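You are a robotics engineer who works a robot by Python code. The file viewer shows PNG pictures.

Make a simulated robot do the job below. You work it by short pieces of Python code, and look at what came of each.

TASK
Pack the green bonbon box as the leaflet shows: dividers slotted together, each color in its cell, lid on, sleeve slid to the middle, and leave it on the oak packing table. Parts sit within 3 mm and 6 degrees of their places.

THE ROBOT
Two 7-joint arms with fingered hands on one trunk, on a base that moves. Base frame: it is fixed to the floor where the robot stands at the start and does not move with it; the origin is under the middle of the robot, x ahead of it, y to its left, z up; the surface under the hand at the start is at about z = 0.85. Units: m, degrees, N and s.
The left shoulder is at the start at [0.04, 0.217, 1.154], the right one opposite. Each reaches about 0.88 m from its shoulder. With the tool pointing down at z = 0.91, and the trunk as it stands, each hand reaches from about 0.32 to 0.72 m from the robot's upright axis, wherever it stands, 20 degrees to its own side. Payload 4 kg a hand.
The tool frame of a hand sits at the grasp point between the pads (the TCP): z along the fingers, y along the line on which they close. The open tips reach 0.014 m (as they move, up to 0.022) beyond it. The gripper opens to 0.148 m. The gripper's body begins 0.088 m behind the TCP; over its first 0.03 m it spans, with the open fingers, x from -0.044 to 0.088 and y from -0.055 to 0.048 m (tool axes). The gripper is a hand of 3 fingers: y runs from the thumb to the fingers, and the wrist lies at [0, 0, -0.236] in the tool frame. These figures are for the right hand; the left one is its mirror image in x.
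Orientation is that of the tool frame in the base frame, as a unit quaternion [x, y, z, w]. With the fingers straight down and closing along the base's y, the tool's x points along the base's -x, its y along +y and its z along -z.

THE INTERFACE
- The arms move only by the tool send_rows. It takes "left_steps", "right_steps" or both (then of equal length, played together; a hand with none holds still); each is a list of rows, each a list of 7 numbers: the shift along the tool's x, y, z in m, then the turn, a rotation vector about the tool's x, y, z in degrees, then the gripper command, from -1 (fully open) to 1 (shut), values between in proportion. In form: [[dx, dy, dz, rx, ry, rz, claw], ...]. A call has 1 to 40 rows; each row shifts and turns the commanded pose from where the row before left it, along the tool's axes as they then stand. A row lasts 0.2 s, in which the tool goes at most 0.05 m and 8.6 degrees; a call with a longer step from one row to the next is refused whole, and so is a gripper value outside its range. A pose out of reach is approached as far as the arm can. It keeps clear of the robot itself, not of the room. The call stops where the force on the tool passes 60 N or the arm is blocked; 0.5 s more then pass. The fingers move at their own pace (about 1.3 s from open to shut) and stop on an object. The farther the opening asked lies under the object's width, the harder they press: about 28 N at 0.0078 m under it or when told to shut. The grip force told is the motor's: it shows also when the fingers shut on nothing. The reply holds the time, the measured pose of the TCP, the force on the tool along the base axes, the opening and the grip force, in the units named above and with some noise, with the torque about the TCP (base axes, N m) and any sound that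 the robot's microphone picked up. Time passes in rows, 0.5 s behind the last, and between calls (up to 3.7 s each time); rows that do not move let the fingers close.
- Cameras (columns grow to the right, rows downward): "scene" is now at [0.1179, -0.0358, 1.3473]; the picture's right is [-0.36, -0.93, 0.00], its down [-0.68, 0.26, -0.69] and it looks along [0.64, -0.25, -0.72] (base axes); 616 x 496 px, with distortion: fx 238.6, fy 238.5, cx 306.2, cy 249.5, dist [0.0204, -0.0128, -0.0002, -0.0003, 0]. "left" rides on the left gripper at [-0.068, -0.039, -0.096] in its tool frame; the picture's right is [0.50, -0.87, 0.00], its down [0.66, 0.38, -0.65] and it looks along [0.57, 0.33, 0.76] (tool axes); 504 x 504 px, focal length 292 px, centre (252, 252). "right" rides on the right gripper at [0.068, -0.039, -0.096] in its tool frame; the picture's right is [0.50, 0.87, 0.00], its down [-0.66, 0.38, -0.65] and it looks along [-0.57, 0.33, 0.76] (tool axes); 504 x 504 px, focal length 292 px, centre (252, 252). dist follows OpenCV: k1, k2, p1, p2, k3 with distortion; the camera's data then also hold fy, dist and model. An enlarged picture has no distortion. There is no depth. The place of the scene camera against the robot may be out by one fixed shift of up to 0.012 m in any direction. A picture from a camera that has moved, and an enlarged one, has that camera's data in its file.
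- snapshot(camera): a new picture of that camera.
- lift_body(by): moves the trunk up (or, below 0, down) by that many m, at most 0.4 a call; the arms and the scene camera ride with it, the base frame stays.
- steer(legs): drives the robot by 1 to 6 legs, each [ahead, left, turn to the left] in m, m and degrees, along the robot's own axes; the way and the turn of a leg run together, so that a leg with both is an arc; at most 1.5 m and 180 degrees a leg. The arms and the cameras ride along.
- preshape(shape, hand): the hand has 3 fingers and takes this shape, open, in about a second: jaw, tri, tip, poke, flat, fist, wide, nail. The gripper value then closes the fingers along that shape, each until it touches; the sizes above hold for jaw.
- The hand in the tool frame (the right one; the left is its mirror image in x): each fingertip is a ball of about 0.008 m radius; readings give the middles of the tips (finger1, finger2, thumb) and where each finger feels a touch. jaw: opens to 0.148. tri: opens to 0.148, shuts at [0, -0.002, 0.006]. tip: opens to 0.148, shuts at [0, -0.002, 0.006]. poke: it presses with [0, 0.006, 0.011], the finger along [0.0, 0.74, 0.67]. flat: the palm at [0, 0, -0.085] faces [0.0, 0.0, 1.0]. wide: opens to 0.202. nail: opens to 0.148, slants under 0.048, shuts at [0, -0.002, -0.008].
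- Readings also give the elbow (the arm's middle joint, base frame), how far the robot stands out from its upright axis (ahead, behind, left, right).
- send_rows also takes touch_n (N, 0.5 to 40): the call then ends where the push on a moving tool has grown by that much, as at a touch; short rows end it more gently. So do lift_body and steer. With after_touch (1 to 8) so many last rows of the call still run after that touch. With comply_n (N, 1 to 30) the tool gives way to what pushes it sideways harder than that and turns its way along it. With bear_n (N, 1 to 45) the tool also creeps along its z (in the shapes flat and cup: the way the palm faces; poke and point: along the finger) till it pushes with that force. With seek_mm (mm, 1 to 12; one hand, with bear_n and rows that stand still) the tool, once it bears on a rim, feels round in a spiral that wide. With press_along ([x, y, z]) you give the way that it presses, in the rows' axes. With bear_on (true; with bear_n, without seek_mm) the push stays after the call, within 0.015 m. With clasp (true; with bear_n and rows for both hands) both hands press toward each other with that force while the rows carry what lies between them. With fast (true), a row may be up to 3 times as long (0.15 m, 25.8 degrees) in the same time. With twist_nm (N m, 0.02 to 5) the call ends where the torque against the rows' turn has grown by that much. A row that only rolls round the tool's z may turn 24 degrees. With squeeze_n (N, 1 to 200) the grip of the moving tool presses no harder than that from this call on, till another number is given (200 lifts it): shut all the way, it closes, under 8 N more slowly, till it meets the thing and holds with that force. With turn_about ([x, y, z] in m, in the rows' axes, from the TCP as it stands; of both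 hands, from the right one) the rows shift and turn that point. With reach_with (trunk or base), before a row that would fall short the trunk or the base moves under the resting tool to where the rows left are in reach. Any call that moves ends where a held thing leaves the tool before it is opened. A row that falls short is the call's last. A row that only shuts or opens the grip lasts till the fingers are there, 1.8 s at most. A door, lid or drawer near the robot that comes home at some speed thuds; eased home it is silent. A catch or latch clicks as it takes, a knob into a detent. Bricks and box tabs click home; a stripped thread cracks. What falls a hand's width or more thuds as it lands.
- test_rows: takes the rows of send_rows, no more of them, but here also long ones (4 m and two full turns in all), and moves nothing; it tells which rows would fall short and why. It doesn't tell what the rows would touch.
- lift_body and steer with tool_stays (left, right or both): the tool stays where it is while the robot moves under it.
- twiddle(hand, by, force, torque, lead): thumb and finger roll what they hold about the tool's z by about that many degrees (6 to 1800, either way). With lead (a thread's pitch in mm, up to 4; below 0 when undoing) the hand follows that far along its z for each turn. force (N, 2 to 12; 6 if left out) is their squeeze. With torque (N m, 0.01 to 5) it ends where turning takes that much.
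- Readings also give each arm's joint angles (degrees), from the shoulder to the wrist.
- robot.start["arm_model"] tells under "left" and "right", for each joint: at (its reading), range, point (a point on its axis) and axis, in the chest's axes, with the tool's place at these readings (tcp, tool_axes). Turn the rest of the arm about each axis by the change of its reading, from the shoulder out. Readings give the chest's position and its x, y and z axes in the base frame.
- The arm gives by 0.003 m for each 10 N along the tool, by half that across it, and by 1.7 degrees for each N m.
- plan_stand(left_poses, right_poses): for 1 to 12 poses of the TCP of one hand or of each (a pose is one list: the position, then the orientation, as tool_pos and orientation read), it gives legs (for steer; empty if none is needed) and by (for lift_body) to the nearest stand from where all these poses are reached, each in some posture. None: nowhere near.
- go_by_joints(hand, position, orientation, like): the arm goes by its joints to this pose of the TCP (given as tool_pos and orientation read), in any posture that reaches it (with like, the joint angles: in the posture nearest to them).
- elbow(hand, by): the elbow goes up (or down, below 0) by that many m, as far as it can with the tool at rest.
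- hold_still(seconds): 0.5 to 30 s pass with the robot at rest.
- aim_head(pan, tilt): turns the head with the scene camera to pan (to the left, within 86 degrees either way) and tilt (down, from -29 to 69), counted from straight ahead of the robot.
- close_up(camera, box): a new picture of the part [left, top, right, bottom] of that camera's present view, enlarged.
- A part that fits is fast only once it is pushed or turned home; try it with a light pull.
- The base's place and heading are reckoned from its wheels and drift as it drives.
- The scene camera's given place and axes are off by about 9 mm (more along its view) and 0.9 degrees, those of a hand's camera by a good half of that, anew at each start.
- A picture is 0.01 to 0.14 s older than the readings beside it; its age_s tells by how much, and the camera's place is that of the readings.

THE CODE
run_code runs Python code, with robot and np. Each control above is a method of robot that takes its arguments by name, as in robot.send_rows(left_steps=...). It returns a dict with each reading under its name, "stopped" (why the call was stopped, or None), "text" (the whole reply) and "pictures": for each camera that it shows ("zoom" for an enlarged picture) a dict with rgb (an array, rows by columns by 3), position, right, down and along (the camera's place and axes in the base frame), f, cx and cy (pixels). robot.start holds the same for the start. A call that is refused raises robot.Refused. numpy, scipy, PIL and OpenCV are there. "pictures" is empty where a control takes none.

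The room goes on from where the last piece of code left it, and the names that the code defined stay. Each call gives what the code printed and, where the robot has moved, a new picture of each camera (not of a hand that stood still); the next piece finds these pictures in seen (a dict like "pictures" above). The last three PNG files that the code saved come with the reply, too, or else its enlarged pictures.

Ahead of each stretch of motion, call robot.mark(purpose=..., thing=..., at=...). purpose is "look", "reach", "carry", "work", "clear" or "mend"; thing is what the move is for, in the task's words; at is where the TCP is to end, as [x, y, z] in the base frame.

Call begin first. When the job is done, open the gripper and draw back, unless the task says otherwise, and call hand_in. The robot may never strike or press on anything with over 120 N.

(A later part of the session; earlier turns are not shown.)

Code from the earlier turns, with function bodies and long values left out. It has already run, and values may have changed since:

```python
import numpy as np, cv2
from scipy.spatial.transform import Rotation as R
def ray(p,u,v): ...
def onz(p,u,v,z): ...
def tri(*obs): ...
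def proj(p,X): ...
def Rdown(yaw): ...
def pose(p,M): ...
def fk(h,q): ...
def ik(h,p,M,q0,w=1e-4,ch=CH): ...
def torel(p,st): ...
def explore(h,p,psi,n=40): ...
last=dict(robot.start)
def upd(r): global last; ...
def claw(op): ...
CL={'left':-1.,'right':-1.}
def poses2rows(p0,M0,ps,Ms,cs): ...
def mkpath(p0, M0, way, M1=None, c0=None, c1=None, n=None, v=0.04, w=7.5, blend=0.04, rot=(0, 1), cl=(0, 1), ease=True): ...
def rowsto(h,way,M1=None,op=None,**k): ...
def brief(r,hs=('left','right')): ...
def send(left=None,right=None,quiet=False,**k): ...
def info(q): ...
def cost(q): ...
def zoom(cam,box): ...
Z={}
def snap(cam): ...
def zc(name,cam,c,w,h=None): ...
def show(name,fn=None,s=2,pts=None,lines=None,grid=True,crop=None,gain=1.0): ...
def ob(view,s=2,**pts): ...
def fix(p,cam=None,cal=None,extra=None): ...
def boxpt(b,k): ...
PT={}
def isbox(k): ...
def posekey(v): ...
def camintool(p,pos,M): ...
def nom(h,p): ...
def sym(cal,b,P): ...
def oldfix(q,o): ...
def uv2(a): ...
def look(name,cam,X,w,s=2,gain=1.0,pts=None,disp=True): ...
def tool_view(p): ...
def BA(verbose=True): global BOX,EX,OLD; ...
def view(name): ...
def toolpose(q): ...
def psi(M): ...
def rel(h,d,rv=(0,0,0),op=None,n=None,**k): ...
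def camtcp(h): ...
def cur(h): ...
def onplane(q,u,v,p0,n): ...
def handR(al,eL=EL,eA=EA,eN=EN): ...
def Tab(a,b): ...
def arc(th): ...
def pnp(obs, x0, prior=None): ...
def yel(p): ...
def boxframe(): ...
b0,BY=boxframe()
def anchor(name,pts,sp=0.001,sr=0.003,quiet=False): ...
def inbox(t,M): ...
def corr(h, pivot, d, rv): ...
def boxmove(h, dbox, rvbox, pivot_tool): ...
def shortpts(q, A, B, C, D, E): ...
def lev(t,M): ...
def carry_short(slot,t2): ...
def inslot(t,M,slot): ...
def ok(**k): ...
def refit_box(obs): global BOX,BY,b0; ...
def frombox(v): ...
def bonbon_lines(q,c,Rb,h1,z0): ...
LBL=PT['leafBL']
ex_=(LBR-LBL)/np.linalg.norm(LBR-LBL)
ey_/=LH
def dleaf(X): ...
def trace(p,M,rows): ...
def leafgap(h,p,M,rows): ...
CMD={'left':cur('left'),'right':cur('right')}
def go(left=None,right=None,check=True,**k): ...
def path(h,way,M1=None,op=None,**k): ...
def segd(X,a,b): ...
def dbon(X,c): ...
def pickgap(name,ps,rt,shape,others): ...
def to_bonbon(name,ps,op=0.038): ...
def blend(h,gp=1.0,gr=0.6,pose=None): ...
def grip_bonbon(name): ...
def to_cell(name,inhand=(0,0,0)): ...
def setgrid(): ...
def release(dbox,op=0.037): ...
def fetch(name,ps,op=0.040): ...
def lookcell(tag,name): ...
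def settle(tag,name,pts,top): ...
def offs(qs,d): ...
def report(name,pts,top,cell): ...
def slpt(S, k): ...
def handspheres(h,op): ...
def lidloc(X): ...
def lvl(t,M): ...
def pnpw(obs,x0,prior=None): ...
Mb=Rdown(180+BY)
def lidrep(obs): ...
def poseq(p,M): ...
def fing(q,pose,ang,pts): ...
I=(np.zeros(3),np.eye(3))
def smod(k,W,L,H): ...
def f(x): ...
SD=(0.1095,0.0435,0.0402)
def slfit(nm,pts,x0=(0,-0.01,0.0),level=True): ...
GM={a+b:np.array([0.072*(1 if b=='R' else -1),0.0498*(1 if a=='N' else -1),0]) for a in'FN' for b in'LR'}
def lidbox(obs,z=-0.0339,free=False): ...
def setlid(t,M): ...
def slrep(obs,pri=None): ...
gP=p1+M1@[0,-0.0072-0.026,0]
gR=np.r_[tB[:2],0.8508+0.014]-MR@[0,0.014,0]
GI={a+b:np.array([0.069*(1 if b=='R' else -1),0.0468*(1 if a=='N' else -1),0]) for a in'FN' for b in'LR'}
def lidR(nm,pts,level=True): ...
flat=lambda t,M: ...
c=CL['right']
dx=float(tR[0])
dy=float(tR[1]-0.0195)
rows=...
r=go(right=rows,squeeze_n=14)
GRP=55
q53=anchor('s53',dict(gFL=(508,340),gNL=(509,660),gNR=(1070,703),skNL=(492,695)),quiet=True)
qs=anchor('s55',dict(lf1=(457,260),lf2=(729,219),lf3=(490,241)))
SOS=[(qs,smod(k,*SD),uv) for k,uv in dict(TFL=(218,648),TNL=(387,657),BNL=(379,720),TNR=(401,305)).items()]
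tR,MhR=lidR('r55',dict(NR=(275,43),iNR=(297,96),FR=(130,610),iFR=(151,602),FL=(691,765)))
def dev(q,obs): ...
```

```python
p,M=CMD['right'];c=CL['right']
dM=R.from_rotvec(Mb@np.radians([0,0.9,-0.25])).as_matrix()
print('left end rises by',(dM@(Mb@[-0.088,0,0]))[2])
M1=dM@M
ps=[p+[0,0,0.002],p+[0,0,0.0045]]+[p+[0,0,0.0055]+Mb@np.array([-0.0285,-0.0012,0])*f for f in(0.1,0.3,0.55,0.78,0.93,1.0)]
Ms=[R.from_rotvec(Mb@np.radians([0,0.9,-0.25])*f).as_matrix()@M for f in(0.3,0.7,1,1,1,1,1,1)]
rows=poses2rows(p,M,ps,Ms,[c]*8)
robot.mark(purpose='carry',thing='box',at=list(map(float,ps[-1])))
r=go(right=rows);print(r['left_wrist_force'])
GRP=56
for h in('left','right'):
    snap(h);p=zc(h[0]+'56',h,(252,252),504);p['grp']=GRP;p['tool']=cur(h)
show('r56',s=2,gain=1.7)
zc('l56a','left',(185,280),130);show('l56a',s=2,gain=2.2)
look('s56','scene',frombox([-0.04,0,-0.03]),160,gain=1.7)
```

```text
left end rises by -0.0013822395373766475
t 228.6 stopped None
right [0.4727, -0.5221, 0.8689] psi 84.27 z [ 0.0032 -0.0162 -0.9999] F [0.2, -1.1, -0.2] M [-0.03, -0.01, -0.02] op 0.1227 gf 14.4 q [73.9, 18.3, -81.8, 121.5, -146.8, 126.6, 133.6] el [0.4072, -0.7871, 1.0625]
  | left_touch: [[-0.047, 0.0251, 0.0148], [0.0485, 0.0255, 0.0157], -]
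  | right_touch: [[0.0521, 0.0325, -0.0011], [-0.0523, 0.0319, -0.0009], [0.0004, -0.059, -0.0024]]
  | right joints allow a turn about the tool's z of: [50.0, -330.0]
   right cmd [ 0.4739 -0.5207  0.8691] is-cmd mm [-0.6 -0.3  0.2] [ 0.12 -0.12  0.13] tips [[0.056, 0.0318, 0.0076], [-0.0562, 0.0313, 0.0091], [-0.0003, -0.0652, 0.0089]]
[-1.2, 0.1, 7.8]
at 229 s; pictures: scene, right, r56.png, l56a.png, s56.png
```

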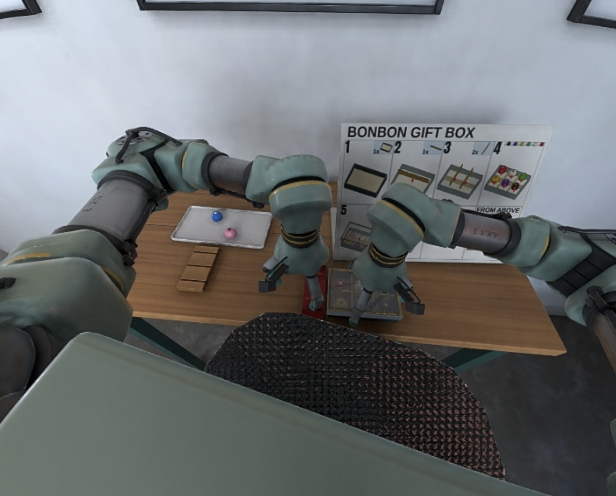

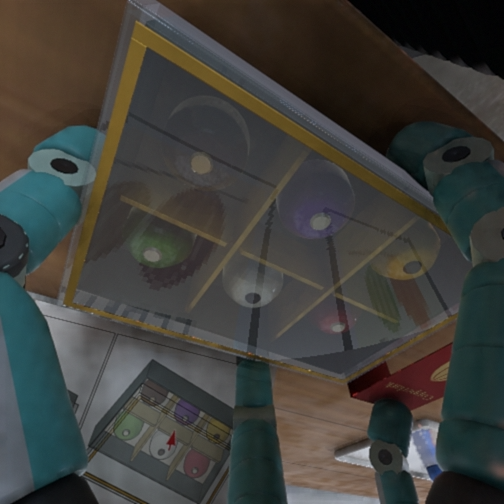

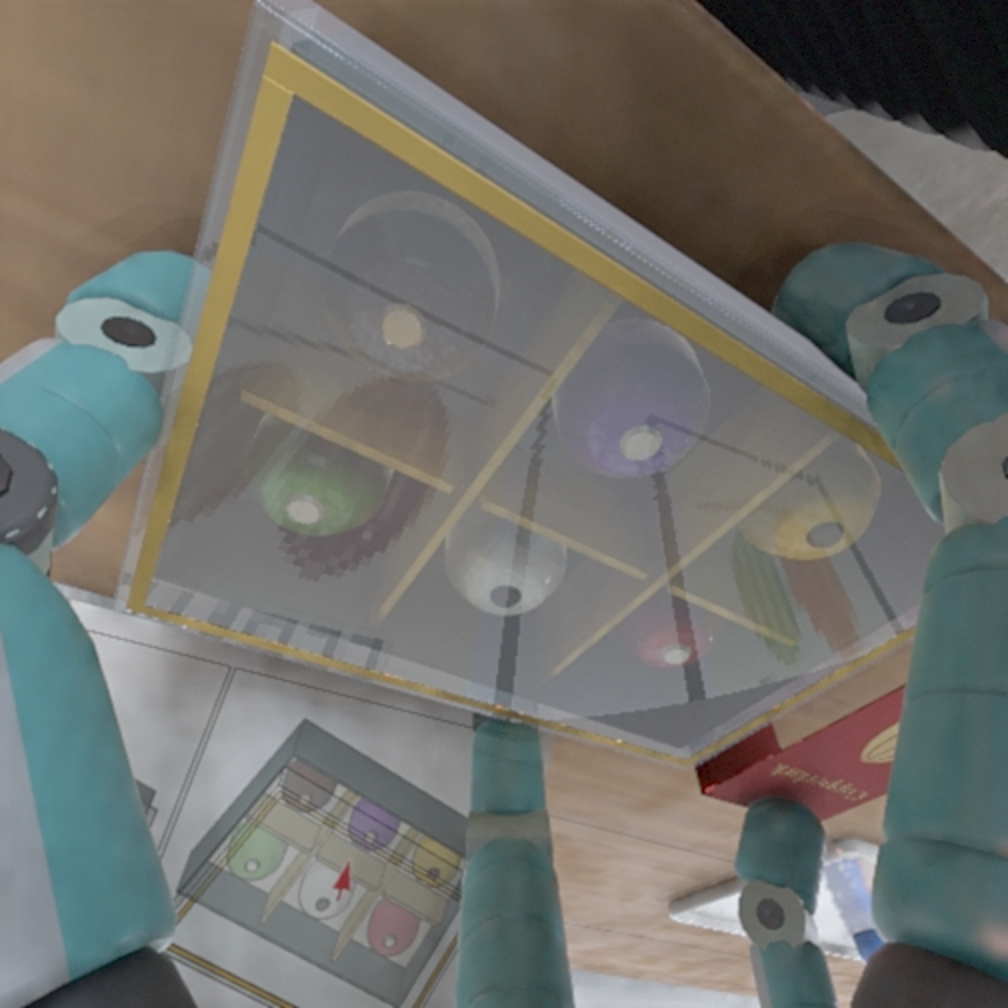

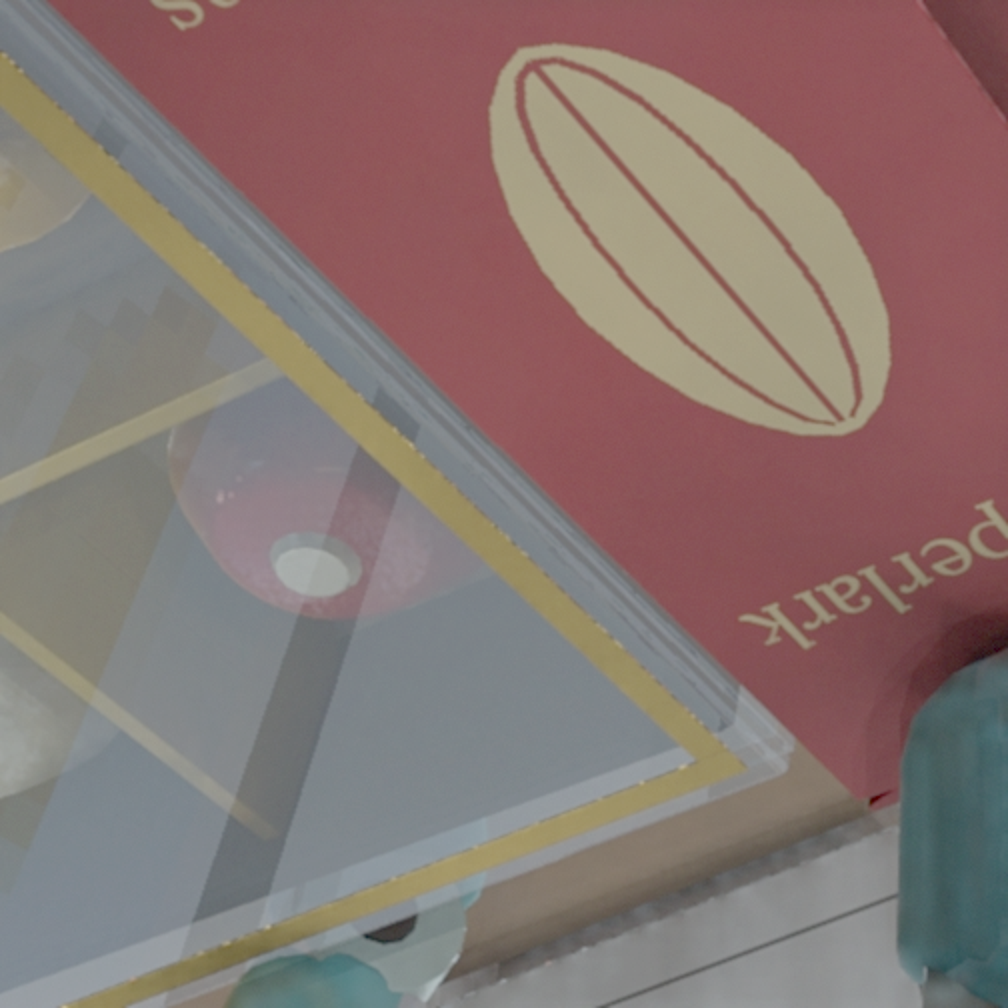

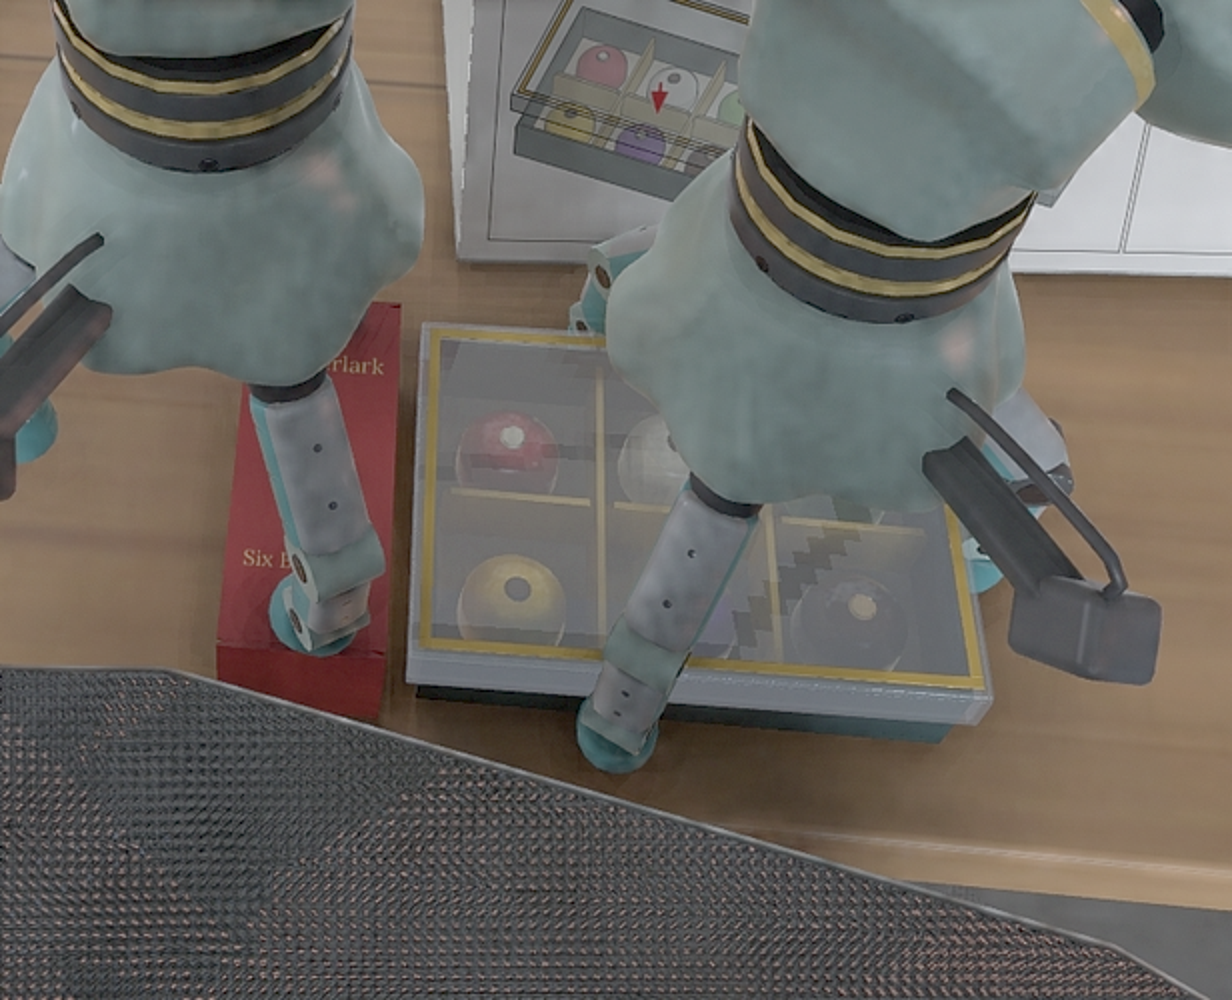

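```python
qs=anchor('s56',dict(lf1=(457,259),lf3=(490,240)))
print(dev(qs,dict(bBNL=(416,698,0.8508),bBNR=(940,743,0.8508))))
SOS=[(qs,smod(k,*SD),uv) for k,uv in dict(TFL=(217,647),TNL=(386,656),BNL=(378,719),TNR=(401,304)).items()]
tW,MW=slrep(SOS,flat)
qr=anchor('r52',dict(gFR=(124,291),gNR=(702,189),gNL=(785,636),skFR=(110,206),skNR=(695,99)),sp=0.0015,sr=0.004,quiet=True)
print('edge r52',dev(qr,{i:(u,v,0.8495) for i,(u,v) in enumerate([(829,0),(851,280),(884,590),(921,1000)])}))
ql=anchor('l53',dict(gFL=(374,639),skFL=(391,598),red_in=(274,594)),sp=0.0015,quiet=True)
print('edge l53',dev(ql,{i:(u,v,0.8500) for i,(u,v) in enumerate([(0,345),(170,217),(445,0)])}))
zc('s56e','scene',(392,326),60);show('s56e',s=2,gain=1.5)
zc('r56e','right',(400,70),140);show('r56e',s=2,gain=2.5)
print({k:v.get('range') if isinstance(v,dict) else None for k,v in (robot.start['arm_model']['left'].items() if isinstance(robot.start['arm_model']['left'],dict) else [])})
print(robot.start['arm_model']['left'])
```

```text
s56 extra [-0.1 -0.2  0.   1.  -0.5 -0.1] res [-0. -0.  0. -0.]
[('bBNL', array([-93.,  48.,   0.])), ('bBNR', array([48.9, 48.6,  0. ]))]
sleeve top in box [-125.1    0.1  -40.2] rot [ 0.   0.  -0.2] [ 0.2 -1.   0.2  1.  -0.  -0.3 -0.5  0.4  0.  -0.   0.1]
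edge r52 [(0, array([74.4, 78.3,  1.3])), (1, array([-4.5, 76.2,  1.3])), (2, array([-120.2,   75. ,    1.3])), (3, array([-348.5,   70.9,    1.3]))]
edge l53 [(0, array([-28.8,  76.8,   0.8])), (1, array([-98.5,  75.7,   0.8])), (2, array([-179.3,   75.6,    0.8]))]
{'at': None, 'range': None, 'point': None, 'axis': None, 'slides': None, 'tcp': None, 'tool_axes': None}
{'at': [116.87, 11.62, -98.09, 71.87, -104.25, 118.02, -70.04], 'range': [[-66.0, 170.0], [-23.0, 147.0], [-147.0, 147.0], [2.0, 144.0], [-164.0, 164.0], [-164.0, 164.0], [-172.0, 172.0]], 'point': [[0.0343, 0.1472, 0.0009], [0.0343, 0.2173, 0.0009], [0.1297, 0.2395, 0.0498], [0.3598, 0.2619, 0.1631], [0.427, 0.2004, 0.1857], [0.5216, 0.0381, 0.206], [0.5221, 0.0381, 0.151]], 'axis': [[0.0, -1.0, 0.0007], [-0.4565, 0.0006, 0.8897], [-0.8715, -0.2017, -0.447], [0.4267, 0.1372, -0.8939], [-0.5009, 0.8588, -0.1072], [0.2905, 0.8145, 0.5022], [-0.009, 0.0007, 1.0]], 'slides': [False, False, False, False, False, False, False], 'tcp': [0.5237, 0.038, -0.0297], 'tool_axes': [[-1.0, -0.0006, -0.009], [-0.0006, 1.0, -0.0007], [0.009, -0.0007, -1.0]]}
at 229 s; pictures: s56e.png, r56e.png
```

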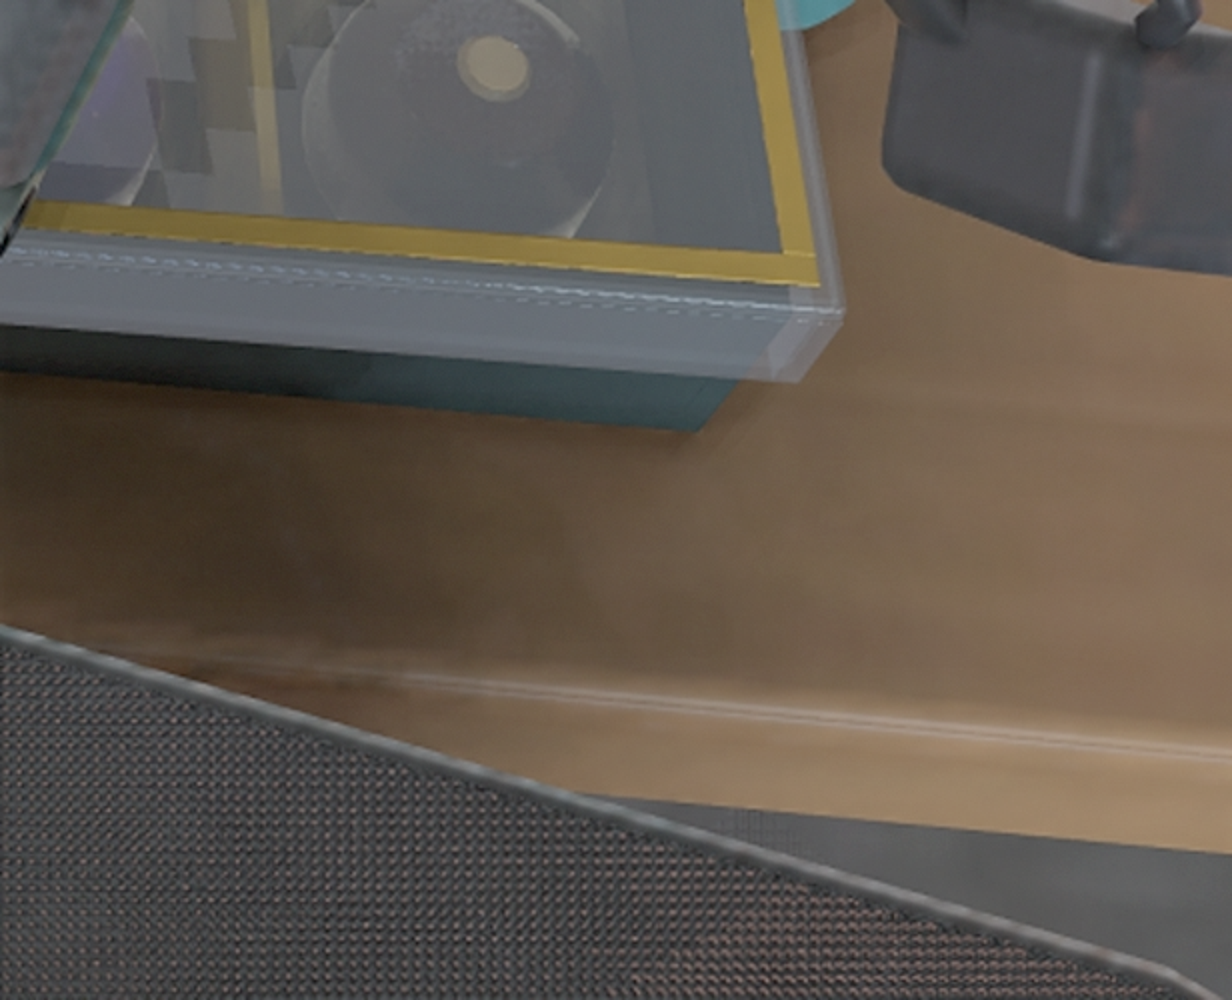

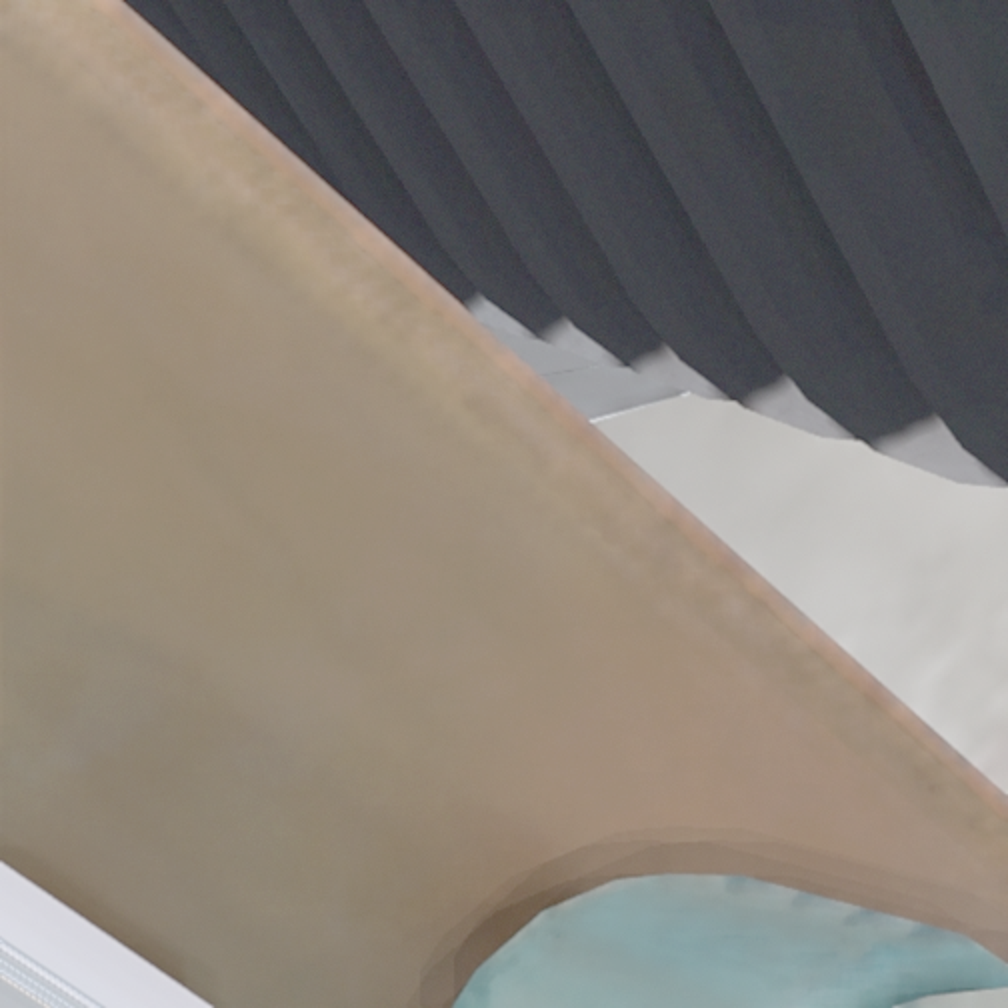

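```python
tR,MhR=lidR('r56',dict(NR=(272,43),iNR=(293,95),FR=(128,610),iFR=(149,602),FL=(692,765)))
p,M=CMD['right'];print('cmd in box',(inbox(p,M)[0]*1000).round(1),'lid by cmd',(inbox(p+M@tR,M)[0]*1000).round(1))
OFFR=np.r_[(inbox(p+M@tR,M)[0]-[-0.0229,-0.00045,0])[:2],0]*0.6;print(OFFR)
def rpose(x,y,h,roll,pitch=0,yaw=0):
    # x,y,h: box-frame place of the middle between the two finger balls (r=0.0663)
    Mx=R.from_rotvec(Mb@np.radians([0,0,yaw])).as_matrix()@R.from_rotvec(Mb@np.radians([0,pitch,0])).as_matrix()@R.from_rotvec(Mb@np.radians([roll,0,0])).as_matrix()@Rdown(90+BY)
    return frombox(np.array([x,y,-h])+OFFR)-Mx@[0,0.0663/2,0.0065],Mx
def balls(p,M,r): return [(inbox(p+M@v,M)[0]*1000-OFFR*1000).round(1) for v in ([0.866*r,r/2,0.006],[-0.866*r,r/2,0.006],[0,-r,0.006])]
pa,Ma=rpose(-0.043,-0.0005,0.0090,0)
RO=12.2
pb,Mb2=rpose(-0.043,-0.00205,0.0194+0.003,RO)
print(balls(pa,Ma,0.065),balls(pb,Mb2,0.074),balls(pb,Mb2,0.0663))
c=CL['right']
ps=[(p+pa)/2,pa,pa];Ms=[M@R.from_rotvec(R.from_matrix(M.T@Ma).as_rotvec()/2).as_matrix(),Ma,Ma];cs=[c,c,claw(0.134)]
for f in(0.1,0.35,0.65,0.9,1.0):
    a,B=rpose(-0.043,-0.0005-0.00155*f,0.009+(0.0224-0.009)*f+0.001*np.sin(np.pi*f),RO*f);ps.append(a);Ms.append(B);cs.append(claw(0.134))
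rows=poses2rows(p,M,ps,Ms,cs)
for a,B,op in trace(p,M,rows): print(balls(a,B,max(op/2+0.008,0.065)))
print(robot.test_rows(right_steps=rows+[[0,0.02,0,0,0,0,cs[-1]]])['text'])
```

```text
lid in right hand [  1.2  14.5 -18.7] [ 0.19 -0.02  0.09] [-0.2  0.2 -0.2 -0.4  1.1 -1.4  0.1  0.7 -0.5  1.5 -0.1 -1.1]
cmd in box [ -8.9  -1.7 -18.2] lid by cmd [-23.7  -0.3 -36.8]
[-0.0005  0.0001  0.    ]
[array([-42.9,  55.4,  -9.5]), array([-42.8, -57.2,  -9.5]), array([54.6, -0.9, -9.5])] [array([-47.4,  60.3,  -9.3]), array([-47.4, -65. , -36.4]), array([ 63.6,  -2.3, -22.9])] [array([-43.5,  53.8, -10.8]), array([-43.5, -58.5, -35. ]), array([ 55.9,  -2.3, -22.9])]
[array([-41.7,  55.1, -10.6]), array([-42.1, -57.5, -10.7]), array([ 55.6,  -1.5, -11.3])]
[array([-42.8,  55.4,  -9.5]), array([-42.8, -57.2,  -9.5]), array([54.6, -0.9, -9.5])]
[array([-47.8,  64. ,  -9.5]), array([-47.9, -65.8,  -9.5]), array([64.6, -0.9, -9.5])]
[array([-47.9,  63.9,  -9.8]), array([-47.9, -66. , -12.5]), array([ 64.6,  -1. , -11.1])]
[array([-47.9,  63.4, -10.2]), array([-47.9, -66.2, -19.9]), array([ 64.6,  -1.4, -15.1])]
[array([-47.9,  62.5, -10.1]), array([-47.9, -66.2, -28.1]), array([ 64.6,  -1.8, -19.1])]
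[array([-47.9,  61.6,  -9.5]), array([-47.9, -66. , -34.2]), array([ 64.6,  -2.2, -21.9])]
[array([-47.9,  61.1,  -9.2]), array([-47.9, -65.8, -36.6]), array([ 64.6,  -2.3, -22.9])]
every row is in reach
right fingertips at the last pose, as now bent (base frame): [[0.425, -0.462, 0.859], [0.534, -0.474, 0.882], [0.47, -0.564, 0.871]]
at 229 s; pictures: scene
```

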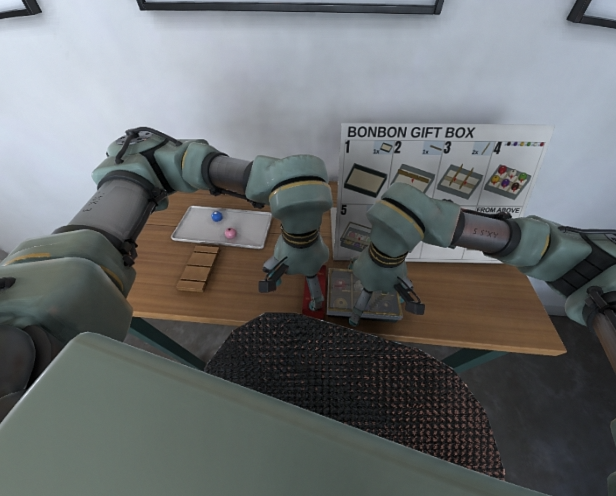

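```python
robot.mark(purpose='mend',thing='box',at=list(map(float,pb)))
r=go(right=rows)
p,M=CMD['right'];c=claw(0.127)
d=M.T@[0,0,-0.001]
r=go(right=[[*map(float,d),0,0,0,c]]*6,touch_n=2.5);print(r['left_wrist_force'])
GRP=57
for h in('left','right'):
    snap(h);p=zc(h[0]+'57',h,(252,252),504);p['grp']=GRP;p['tool']=cur(h)
show('r57',s=2,gain=1.7)
zc('l57a','left',(185,280),130);show('l57a',s=2,gain=2.2)
look('s57','scene',frombox([-0.04,0,-0.03]),160,gain=1.7)
```

```text
t 231.3 stopped None
right [0.4726, -0.5181, 0.8791] psi 84.44 z [ 0.2119 -0.0242 -0.977 ] F [0.1, 0.1, 0.0] M [0.04, 0.03, 0.01] op 0.1325 gf 0.1 q [77.2, 18.7, -86.4, 132.0, -155.2, 124.0, 144.5] el [0.4088, -0.7886, 1.0789]
  | left_touch: [[-0.0476, 0.0249, 0.0151], [0.0475, 0.0254, 0.0155], -]
  | right_touch: [[0.0683, 0.034, 0.0154], -, -]
  | right joints allow a turn about the tool's z of: [30.0, -360.0]
   right cmd [ 0.4734 -0.5188  0.8796] is-cmd mm [-1.   1.6 -0.6] [ 0.09 -0.13 -0.34] tips [[0.0619, 0.0365, 0.007], [-0.0635, 0.0353, 0.0072], [0.0, -0.074, 0.0071]]
t 232.3 stopped stopped in row 3 (right hand): the force on the tool changed by as much as was asked; the commanded pose now lies on the row's line, as far along as the tool got
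right [0.4734, -0.5184, 0.8784] psi 84.21 z [ 0.2079 -0.0244 -0.9778] F [-0.2, -0.5, -0.7] M [0.01, 0.01, -0.01] op 0.1199 gf 14.2 q [77.1, 18.8, -86.5, 132.0, -155.2, 124.0, 144.5] el [0.4059, -0.7907, 1.0791]
  | left_touch: [[-0.0482, 0.0255, 0.0153], [0.0489, 0.0259, 0.0147], -]
  | right_touch: [[0.0529, 0.0325, 0.0003], [-0.0518, 0.0308, 0.0055], [0.0, -0.0596, 0.0051]]
  | right joints allow a turn about the tool's z of: [30.0, -360.0]
  | stopped in row 3 (right hand): the force on the tool changed by as much as was asked; the commanded pose now lies on the row's line, as far along as the tool got
   right cmd [ 0.4725 -0.5184  0.8791] is-cmd mm [ 0.  -0.  -0.1] [ 0.   -0.01 -0.  ] tips [[0.0567, 0.0322, 0.0067], [-0.0566, 0.0313, 0.0074], [0.0004, -0.0653, 0.0067]]
[-0.2, -0.7, 6.2]
at 233 s; pictures: scene, right, r57.png, l57a.png, s57.png
```

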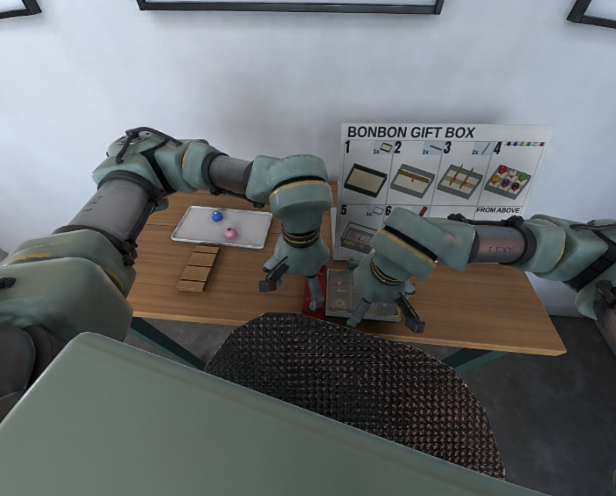

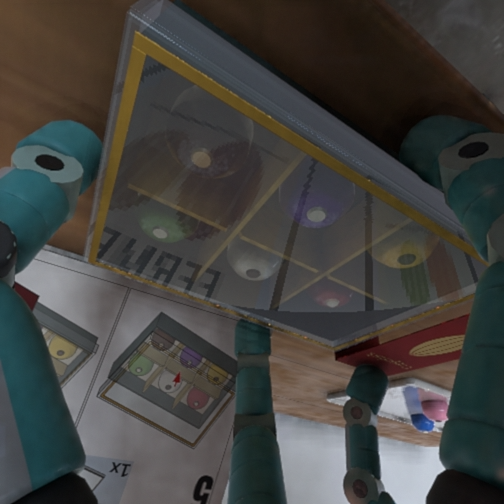

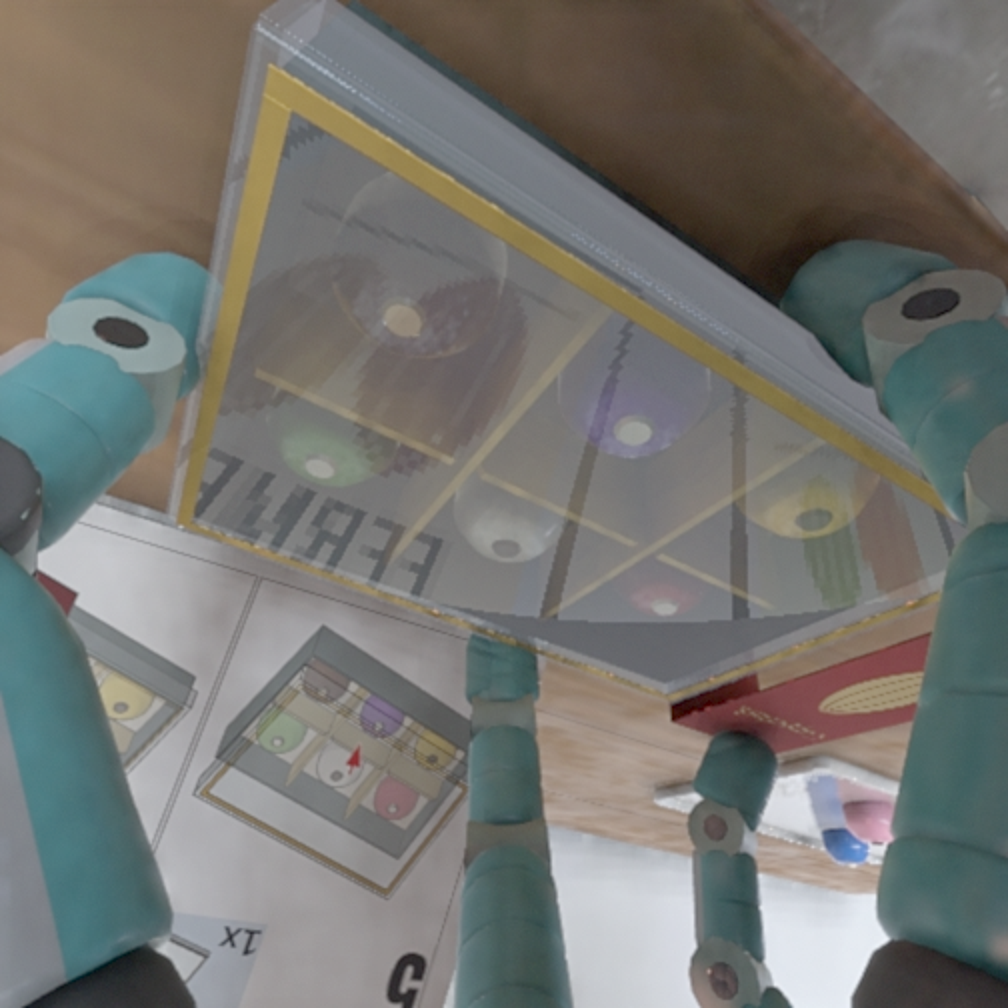

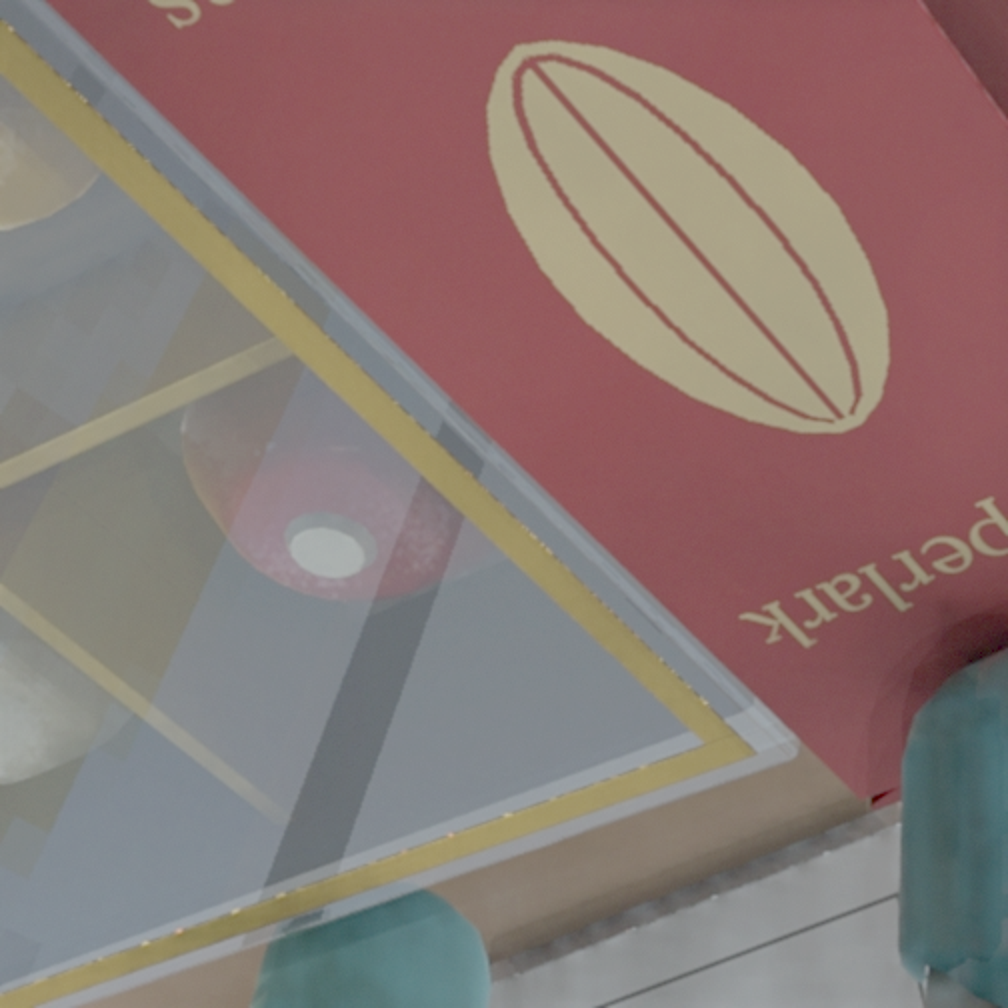

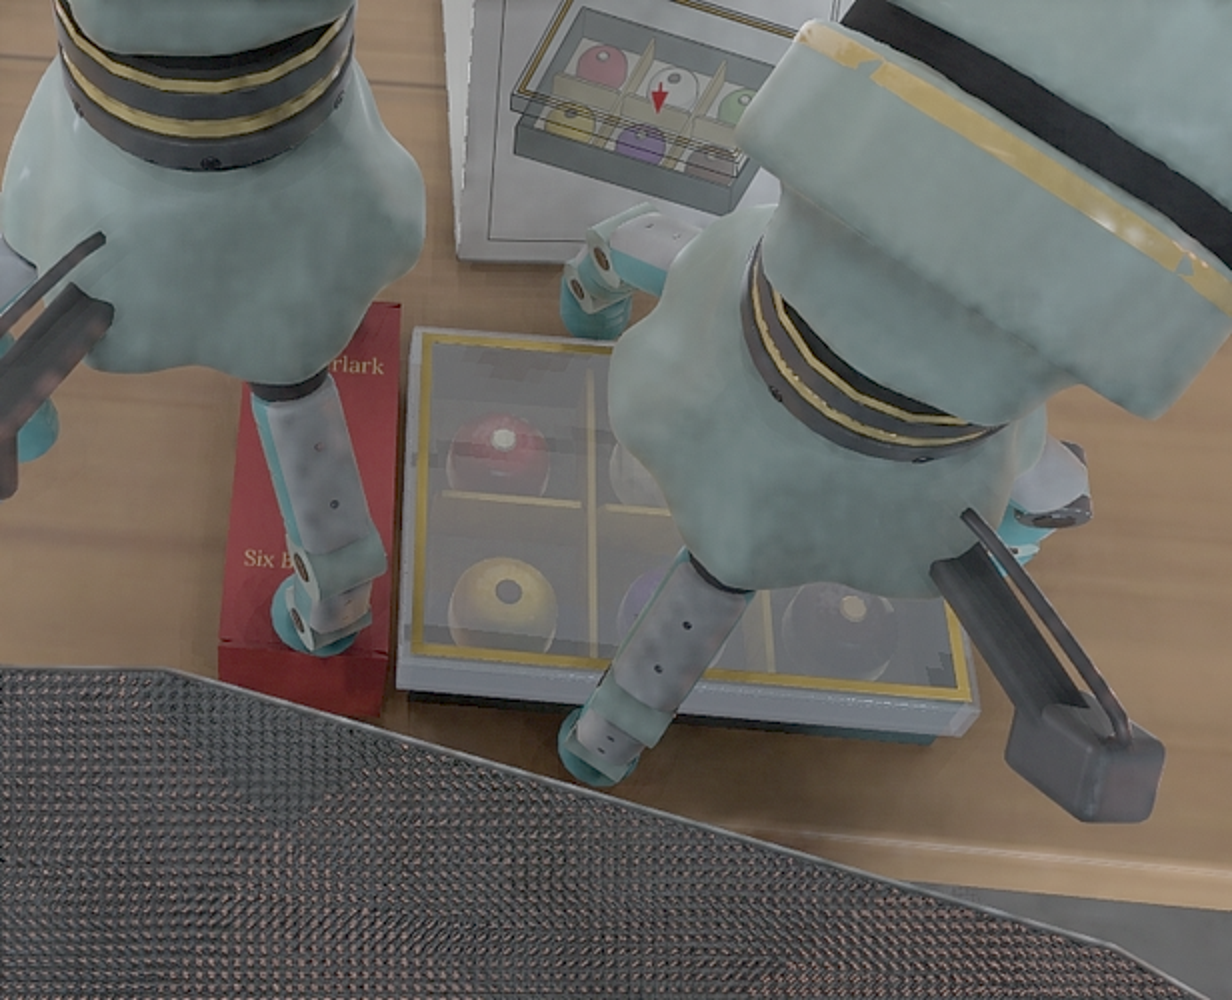

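```python
def lidR2(nm,pts,pri=True):
    q=tool_view(Z[nm]);M0=CMD['right'][1].T@Mb
    t,M,res,sd=pnpw([(q,GI[k[1:]] if k[0]=='i' else GM[k] if k in GM else np.array([0.0738*(1 if k[3]=='R' else -1),0.052*(1 if k[2]=='N' else -1),0.0175]),uv) for k,uv in pts.items()],(np.array([0,0.014,-0.007]),M0),(lambda t,M:(M0.T@M)[:2,2]/0.003) if pri else None)
    print('lid in right hand',(t*1000).round(1),R.from_matrix(M0.T@M).as_rotvec(degrees=True).round(2),res);return t,M
tR,MhR=lidR2('r57',dict(NR=(269,63),iNR=(291,112),FR=(177,526),iFR=(194,520),FL=(667,699)))
for v in last['right_fingertips']+last['right_touch']: print((MhR.T@(np.array(v)-tR)*1000).round(1))
for nm,uv in(('r55',(916,306)),('r56',(912,307)),('r57',(931,303))):
    d=fing(tool_view(Z[nm]),I,30,dict(dip=(uv,0.0075)));print(nm,d)
qs=anchor('s57',dict(lf1=(457,259),lf3=(490,240)))
print(dev(qs,dict(bBNL=(407,701,0.8508),bBNR=(930,744,0.8508))))
t1,M1=lidbox([(qs,GM['FL'],(422,332)),(qs,GM['NL'],(412,653)),(qs,GM['NR'],(972,701))])
zc('r57a','right',(385,165),100);show('r57a',s=2,gain=3)
zc('s57a','scene',(352,318),40);show('s57a',s=2,gain=2.5)
```

```text
lid in right hand [-0.3 14.1 -6.6] [-0.01 -0.12  0.14] [ 0.2  0.9  0.1 -0.6 -0.5 -1.1 -1.2  1.2  1.2 -1.1 -0.7  0. ]
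[-17.7  53.   25.2]
[-17.6 -57.9   1.9]
[79.4 -2.6 12.6]
[-18.   50.7  18.1]
[-17.  -52.8   1.1]
[73.7 -2.6 11. ]
r55 {'dip': (np.float64(71.9), np.float64(-9.7))}
r56 {'dip': (np.float64(71.5), np.float64(-9.5))}
r57 {'dip': (np.float64(73.5), np.float64(-10.5))}
s57 extra [-0.1 -0.2  0.   0.9 -0.5 -0.1] res [-0. -0.  0. -0.]
[('bBNL', array([-95.4,  49. ,   0. ])), ('bBNR', array([46.1, 49.1,  0. ]))]
lid top in box [-24.6   0.4 -33.9] rot [ 0.   -0.    0.25] [ 0.3  0.4 -0.9 -0.2  0.6 -0.3  0.1  0.1  0.1]
at 233 s; pictures: r57a.png, s57a.png
```

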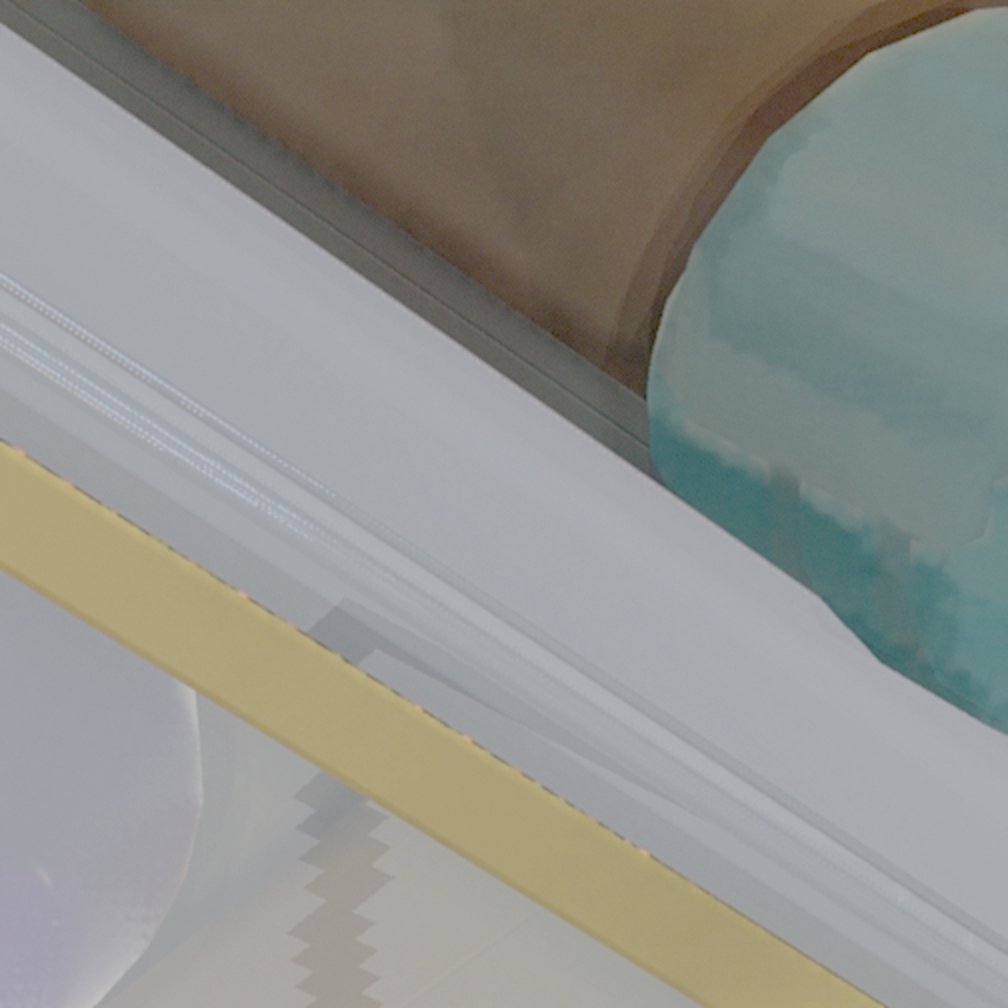

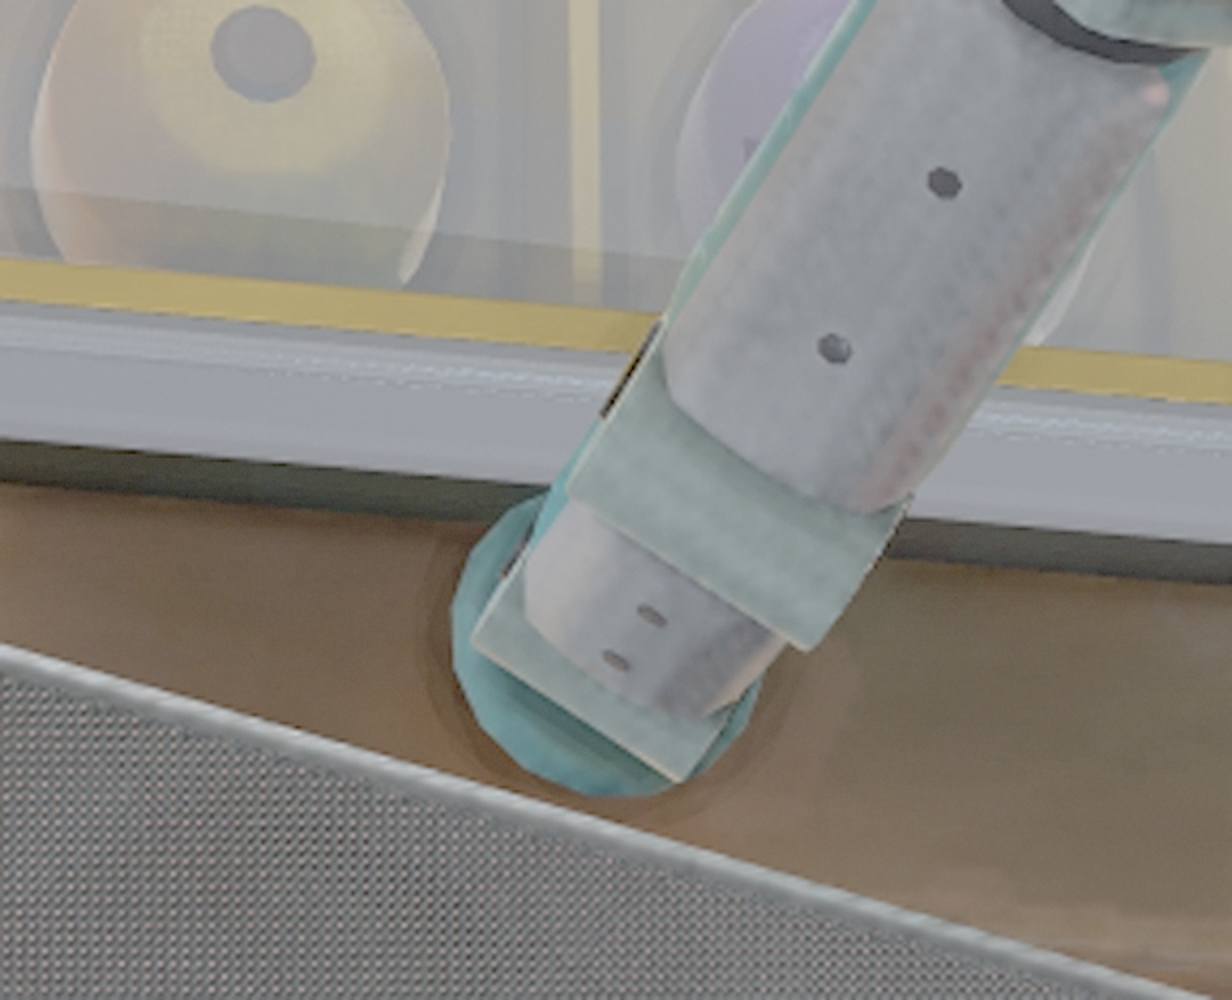

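```python
def turnabout(p,M,piv,rv,sh=(0,0,0)):
    dM=R.from_rotvec(Mb@np.radians(rv)).as_matrix();return piv+dM@(p-piv)+Mb@np.array(sh,float),dM@M
p,M=CMD['right'];c=claw(0.110)
piv=p+M@[0.0575,0.0325,0.007]
P=[turnabout(p,M,piv,np.array([1.3,3.2,0])*f,np.array([0.0008,0,0.0004])*f) for f in(0.2,0.5,0.8,1.0,1.0)]
rows=poses2rows(p,M,[a for a,b in P],[b for a,b in P],[c]*5)
print(balls(p,M,0.0655),balls(*P[-1],0.0655))
robot.mark(purpose='mend',thing='box',at=list(map(float,P[-1][0])))
r=go(right=rows);print(r['left_wrist_force'])
GRP=58
for h in('left','right'):
    snap(h);p=zc(h[0]+'58',h,(252,252),504);p['grp']=GRP;p['tool']=cur(h)
show('r58',s=2,gain=1.7)
zc('r58a','right',(385,165),100);show('r58a',s=2,gain=3)
look('s58','scene',frombox([-0.04,0,-0.03]),160,gain=1.7)
```

```text
[array([-43.1,  54.2, -10.3]), array([-43.6, -56.7, -34.3]), array([ 54.9,  -1.6, -22.7])] [array([-42.4,  54.2,  -9.9]), array([-44.3, -56.1, -36.3]), array([ 54.7,  -1.2, -29. ])]
t 234.3 stopped None
right [0.4724, -0.5177, 0.8816] psi 84.43 z [ 0.229  -0.0759 -0.9705] F [-0.3, 0.4, 0.4] M [0.1, -0.11, 0.01] op 0.1159 gf 14.2 q [79.3, 16.7, -88.8, 132.2, -156.7, 126.4, 145.5] el [0.4188, -0.7775, 1.092]
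  | left_touch: [[-0.0476, 0.0259, 0.0147], [0.0477, 0.0243, 0.0153], -]
  | right_touch: [[0.0543, 0.0324, -0.0004], [-0.0512, 0.0303, 0.0067], [-0.0003, -0.0593, 0.0044]]
  | right joints allow a turn about the tool's z of: [30.0, -360.0]
   right cmd [ 0.4721 -0.518   0.8817] is-cmd mm [ 0.8  0.4 -0.5] [-0.35 -0.09  0.1 ] tips [[0.0582, 0.0312, 0.0053], [-0.0567, 0.0297, 0.0066], [-0.0002, -0.0646, 0.0072]]
[0.9, -1.3, 5.7]
at 234 s; pictures: scene, right, r58.png, r58a.png, s58.png
```

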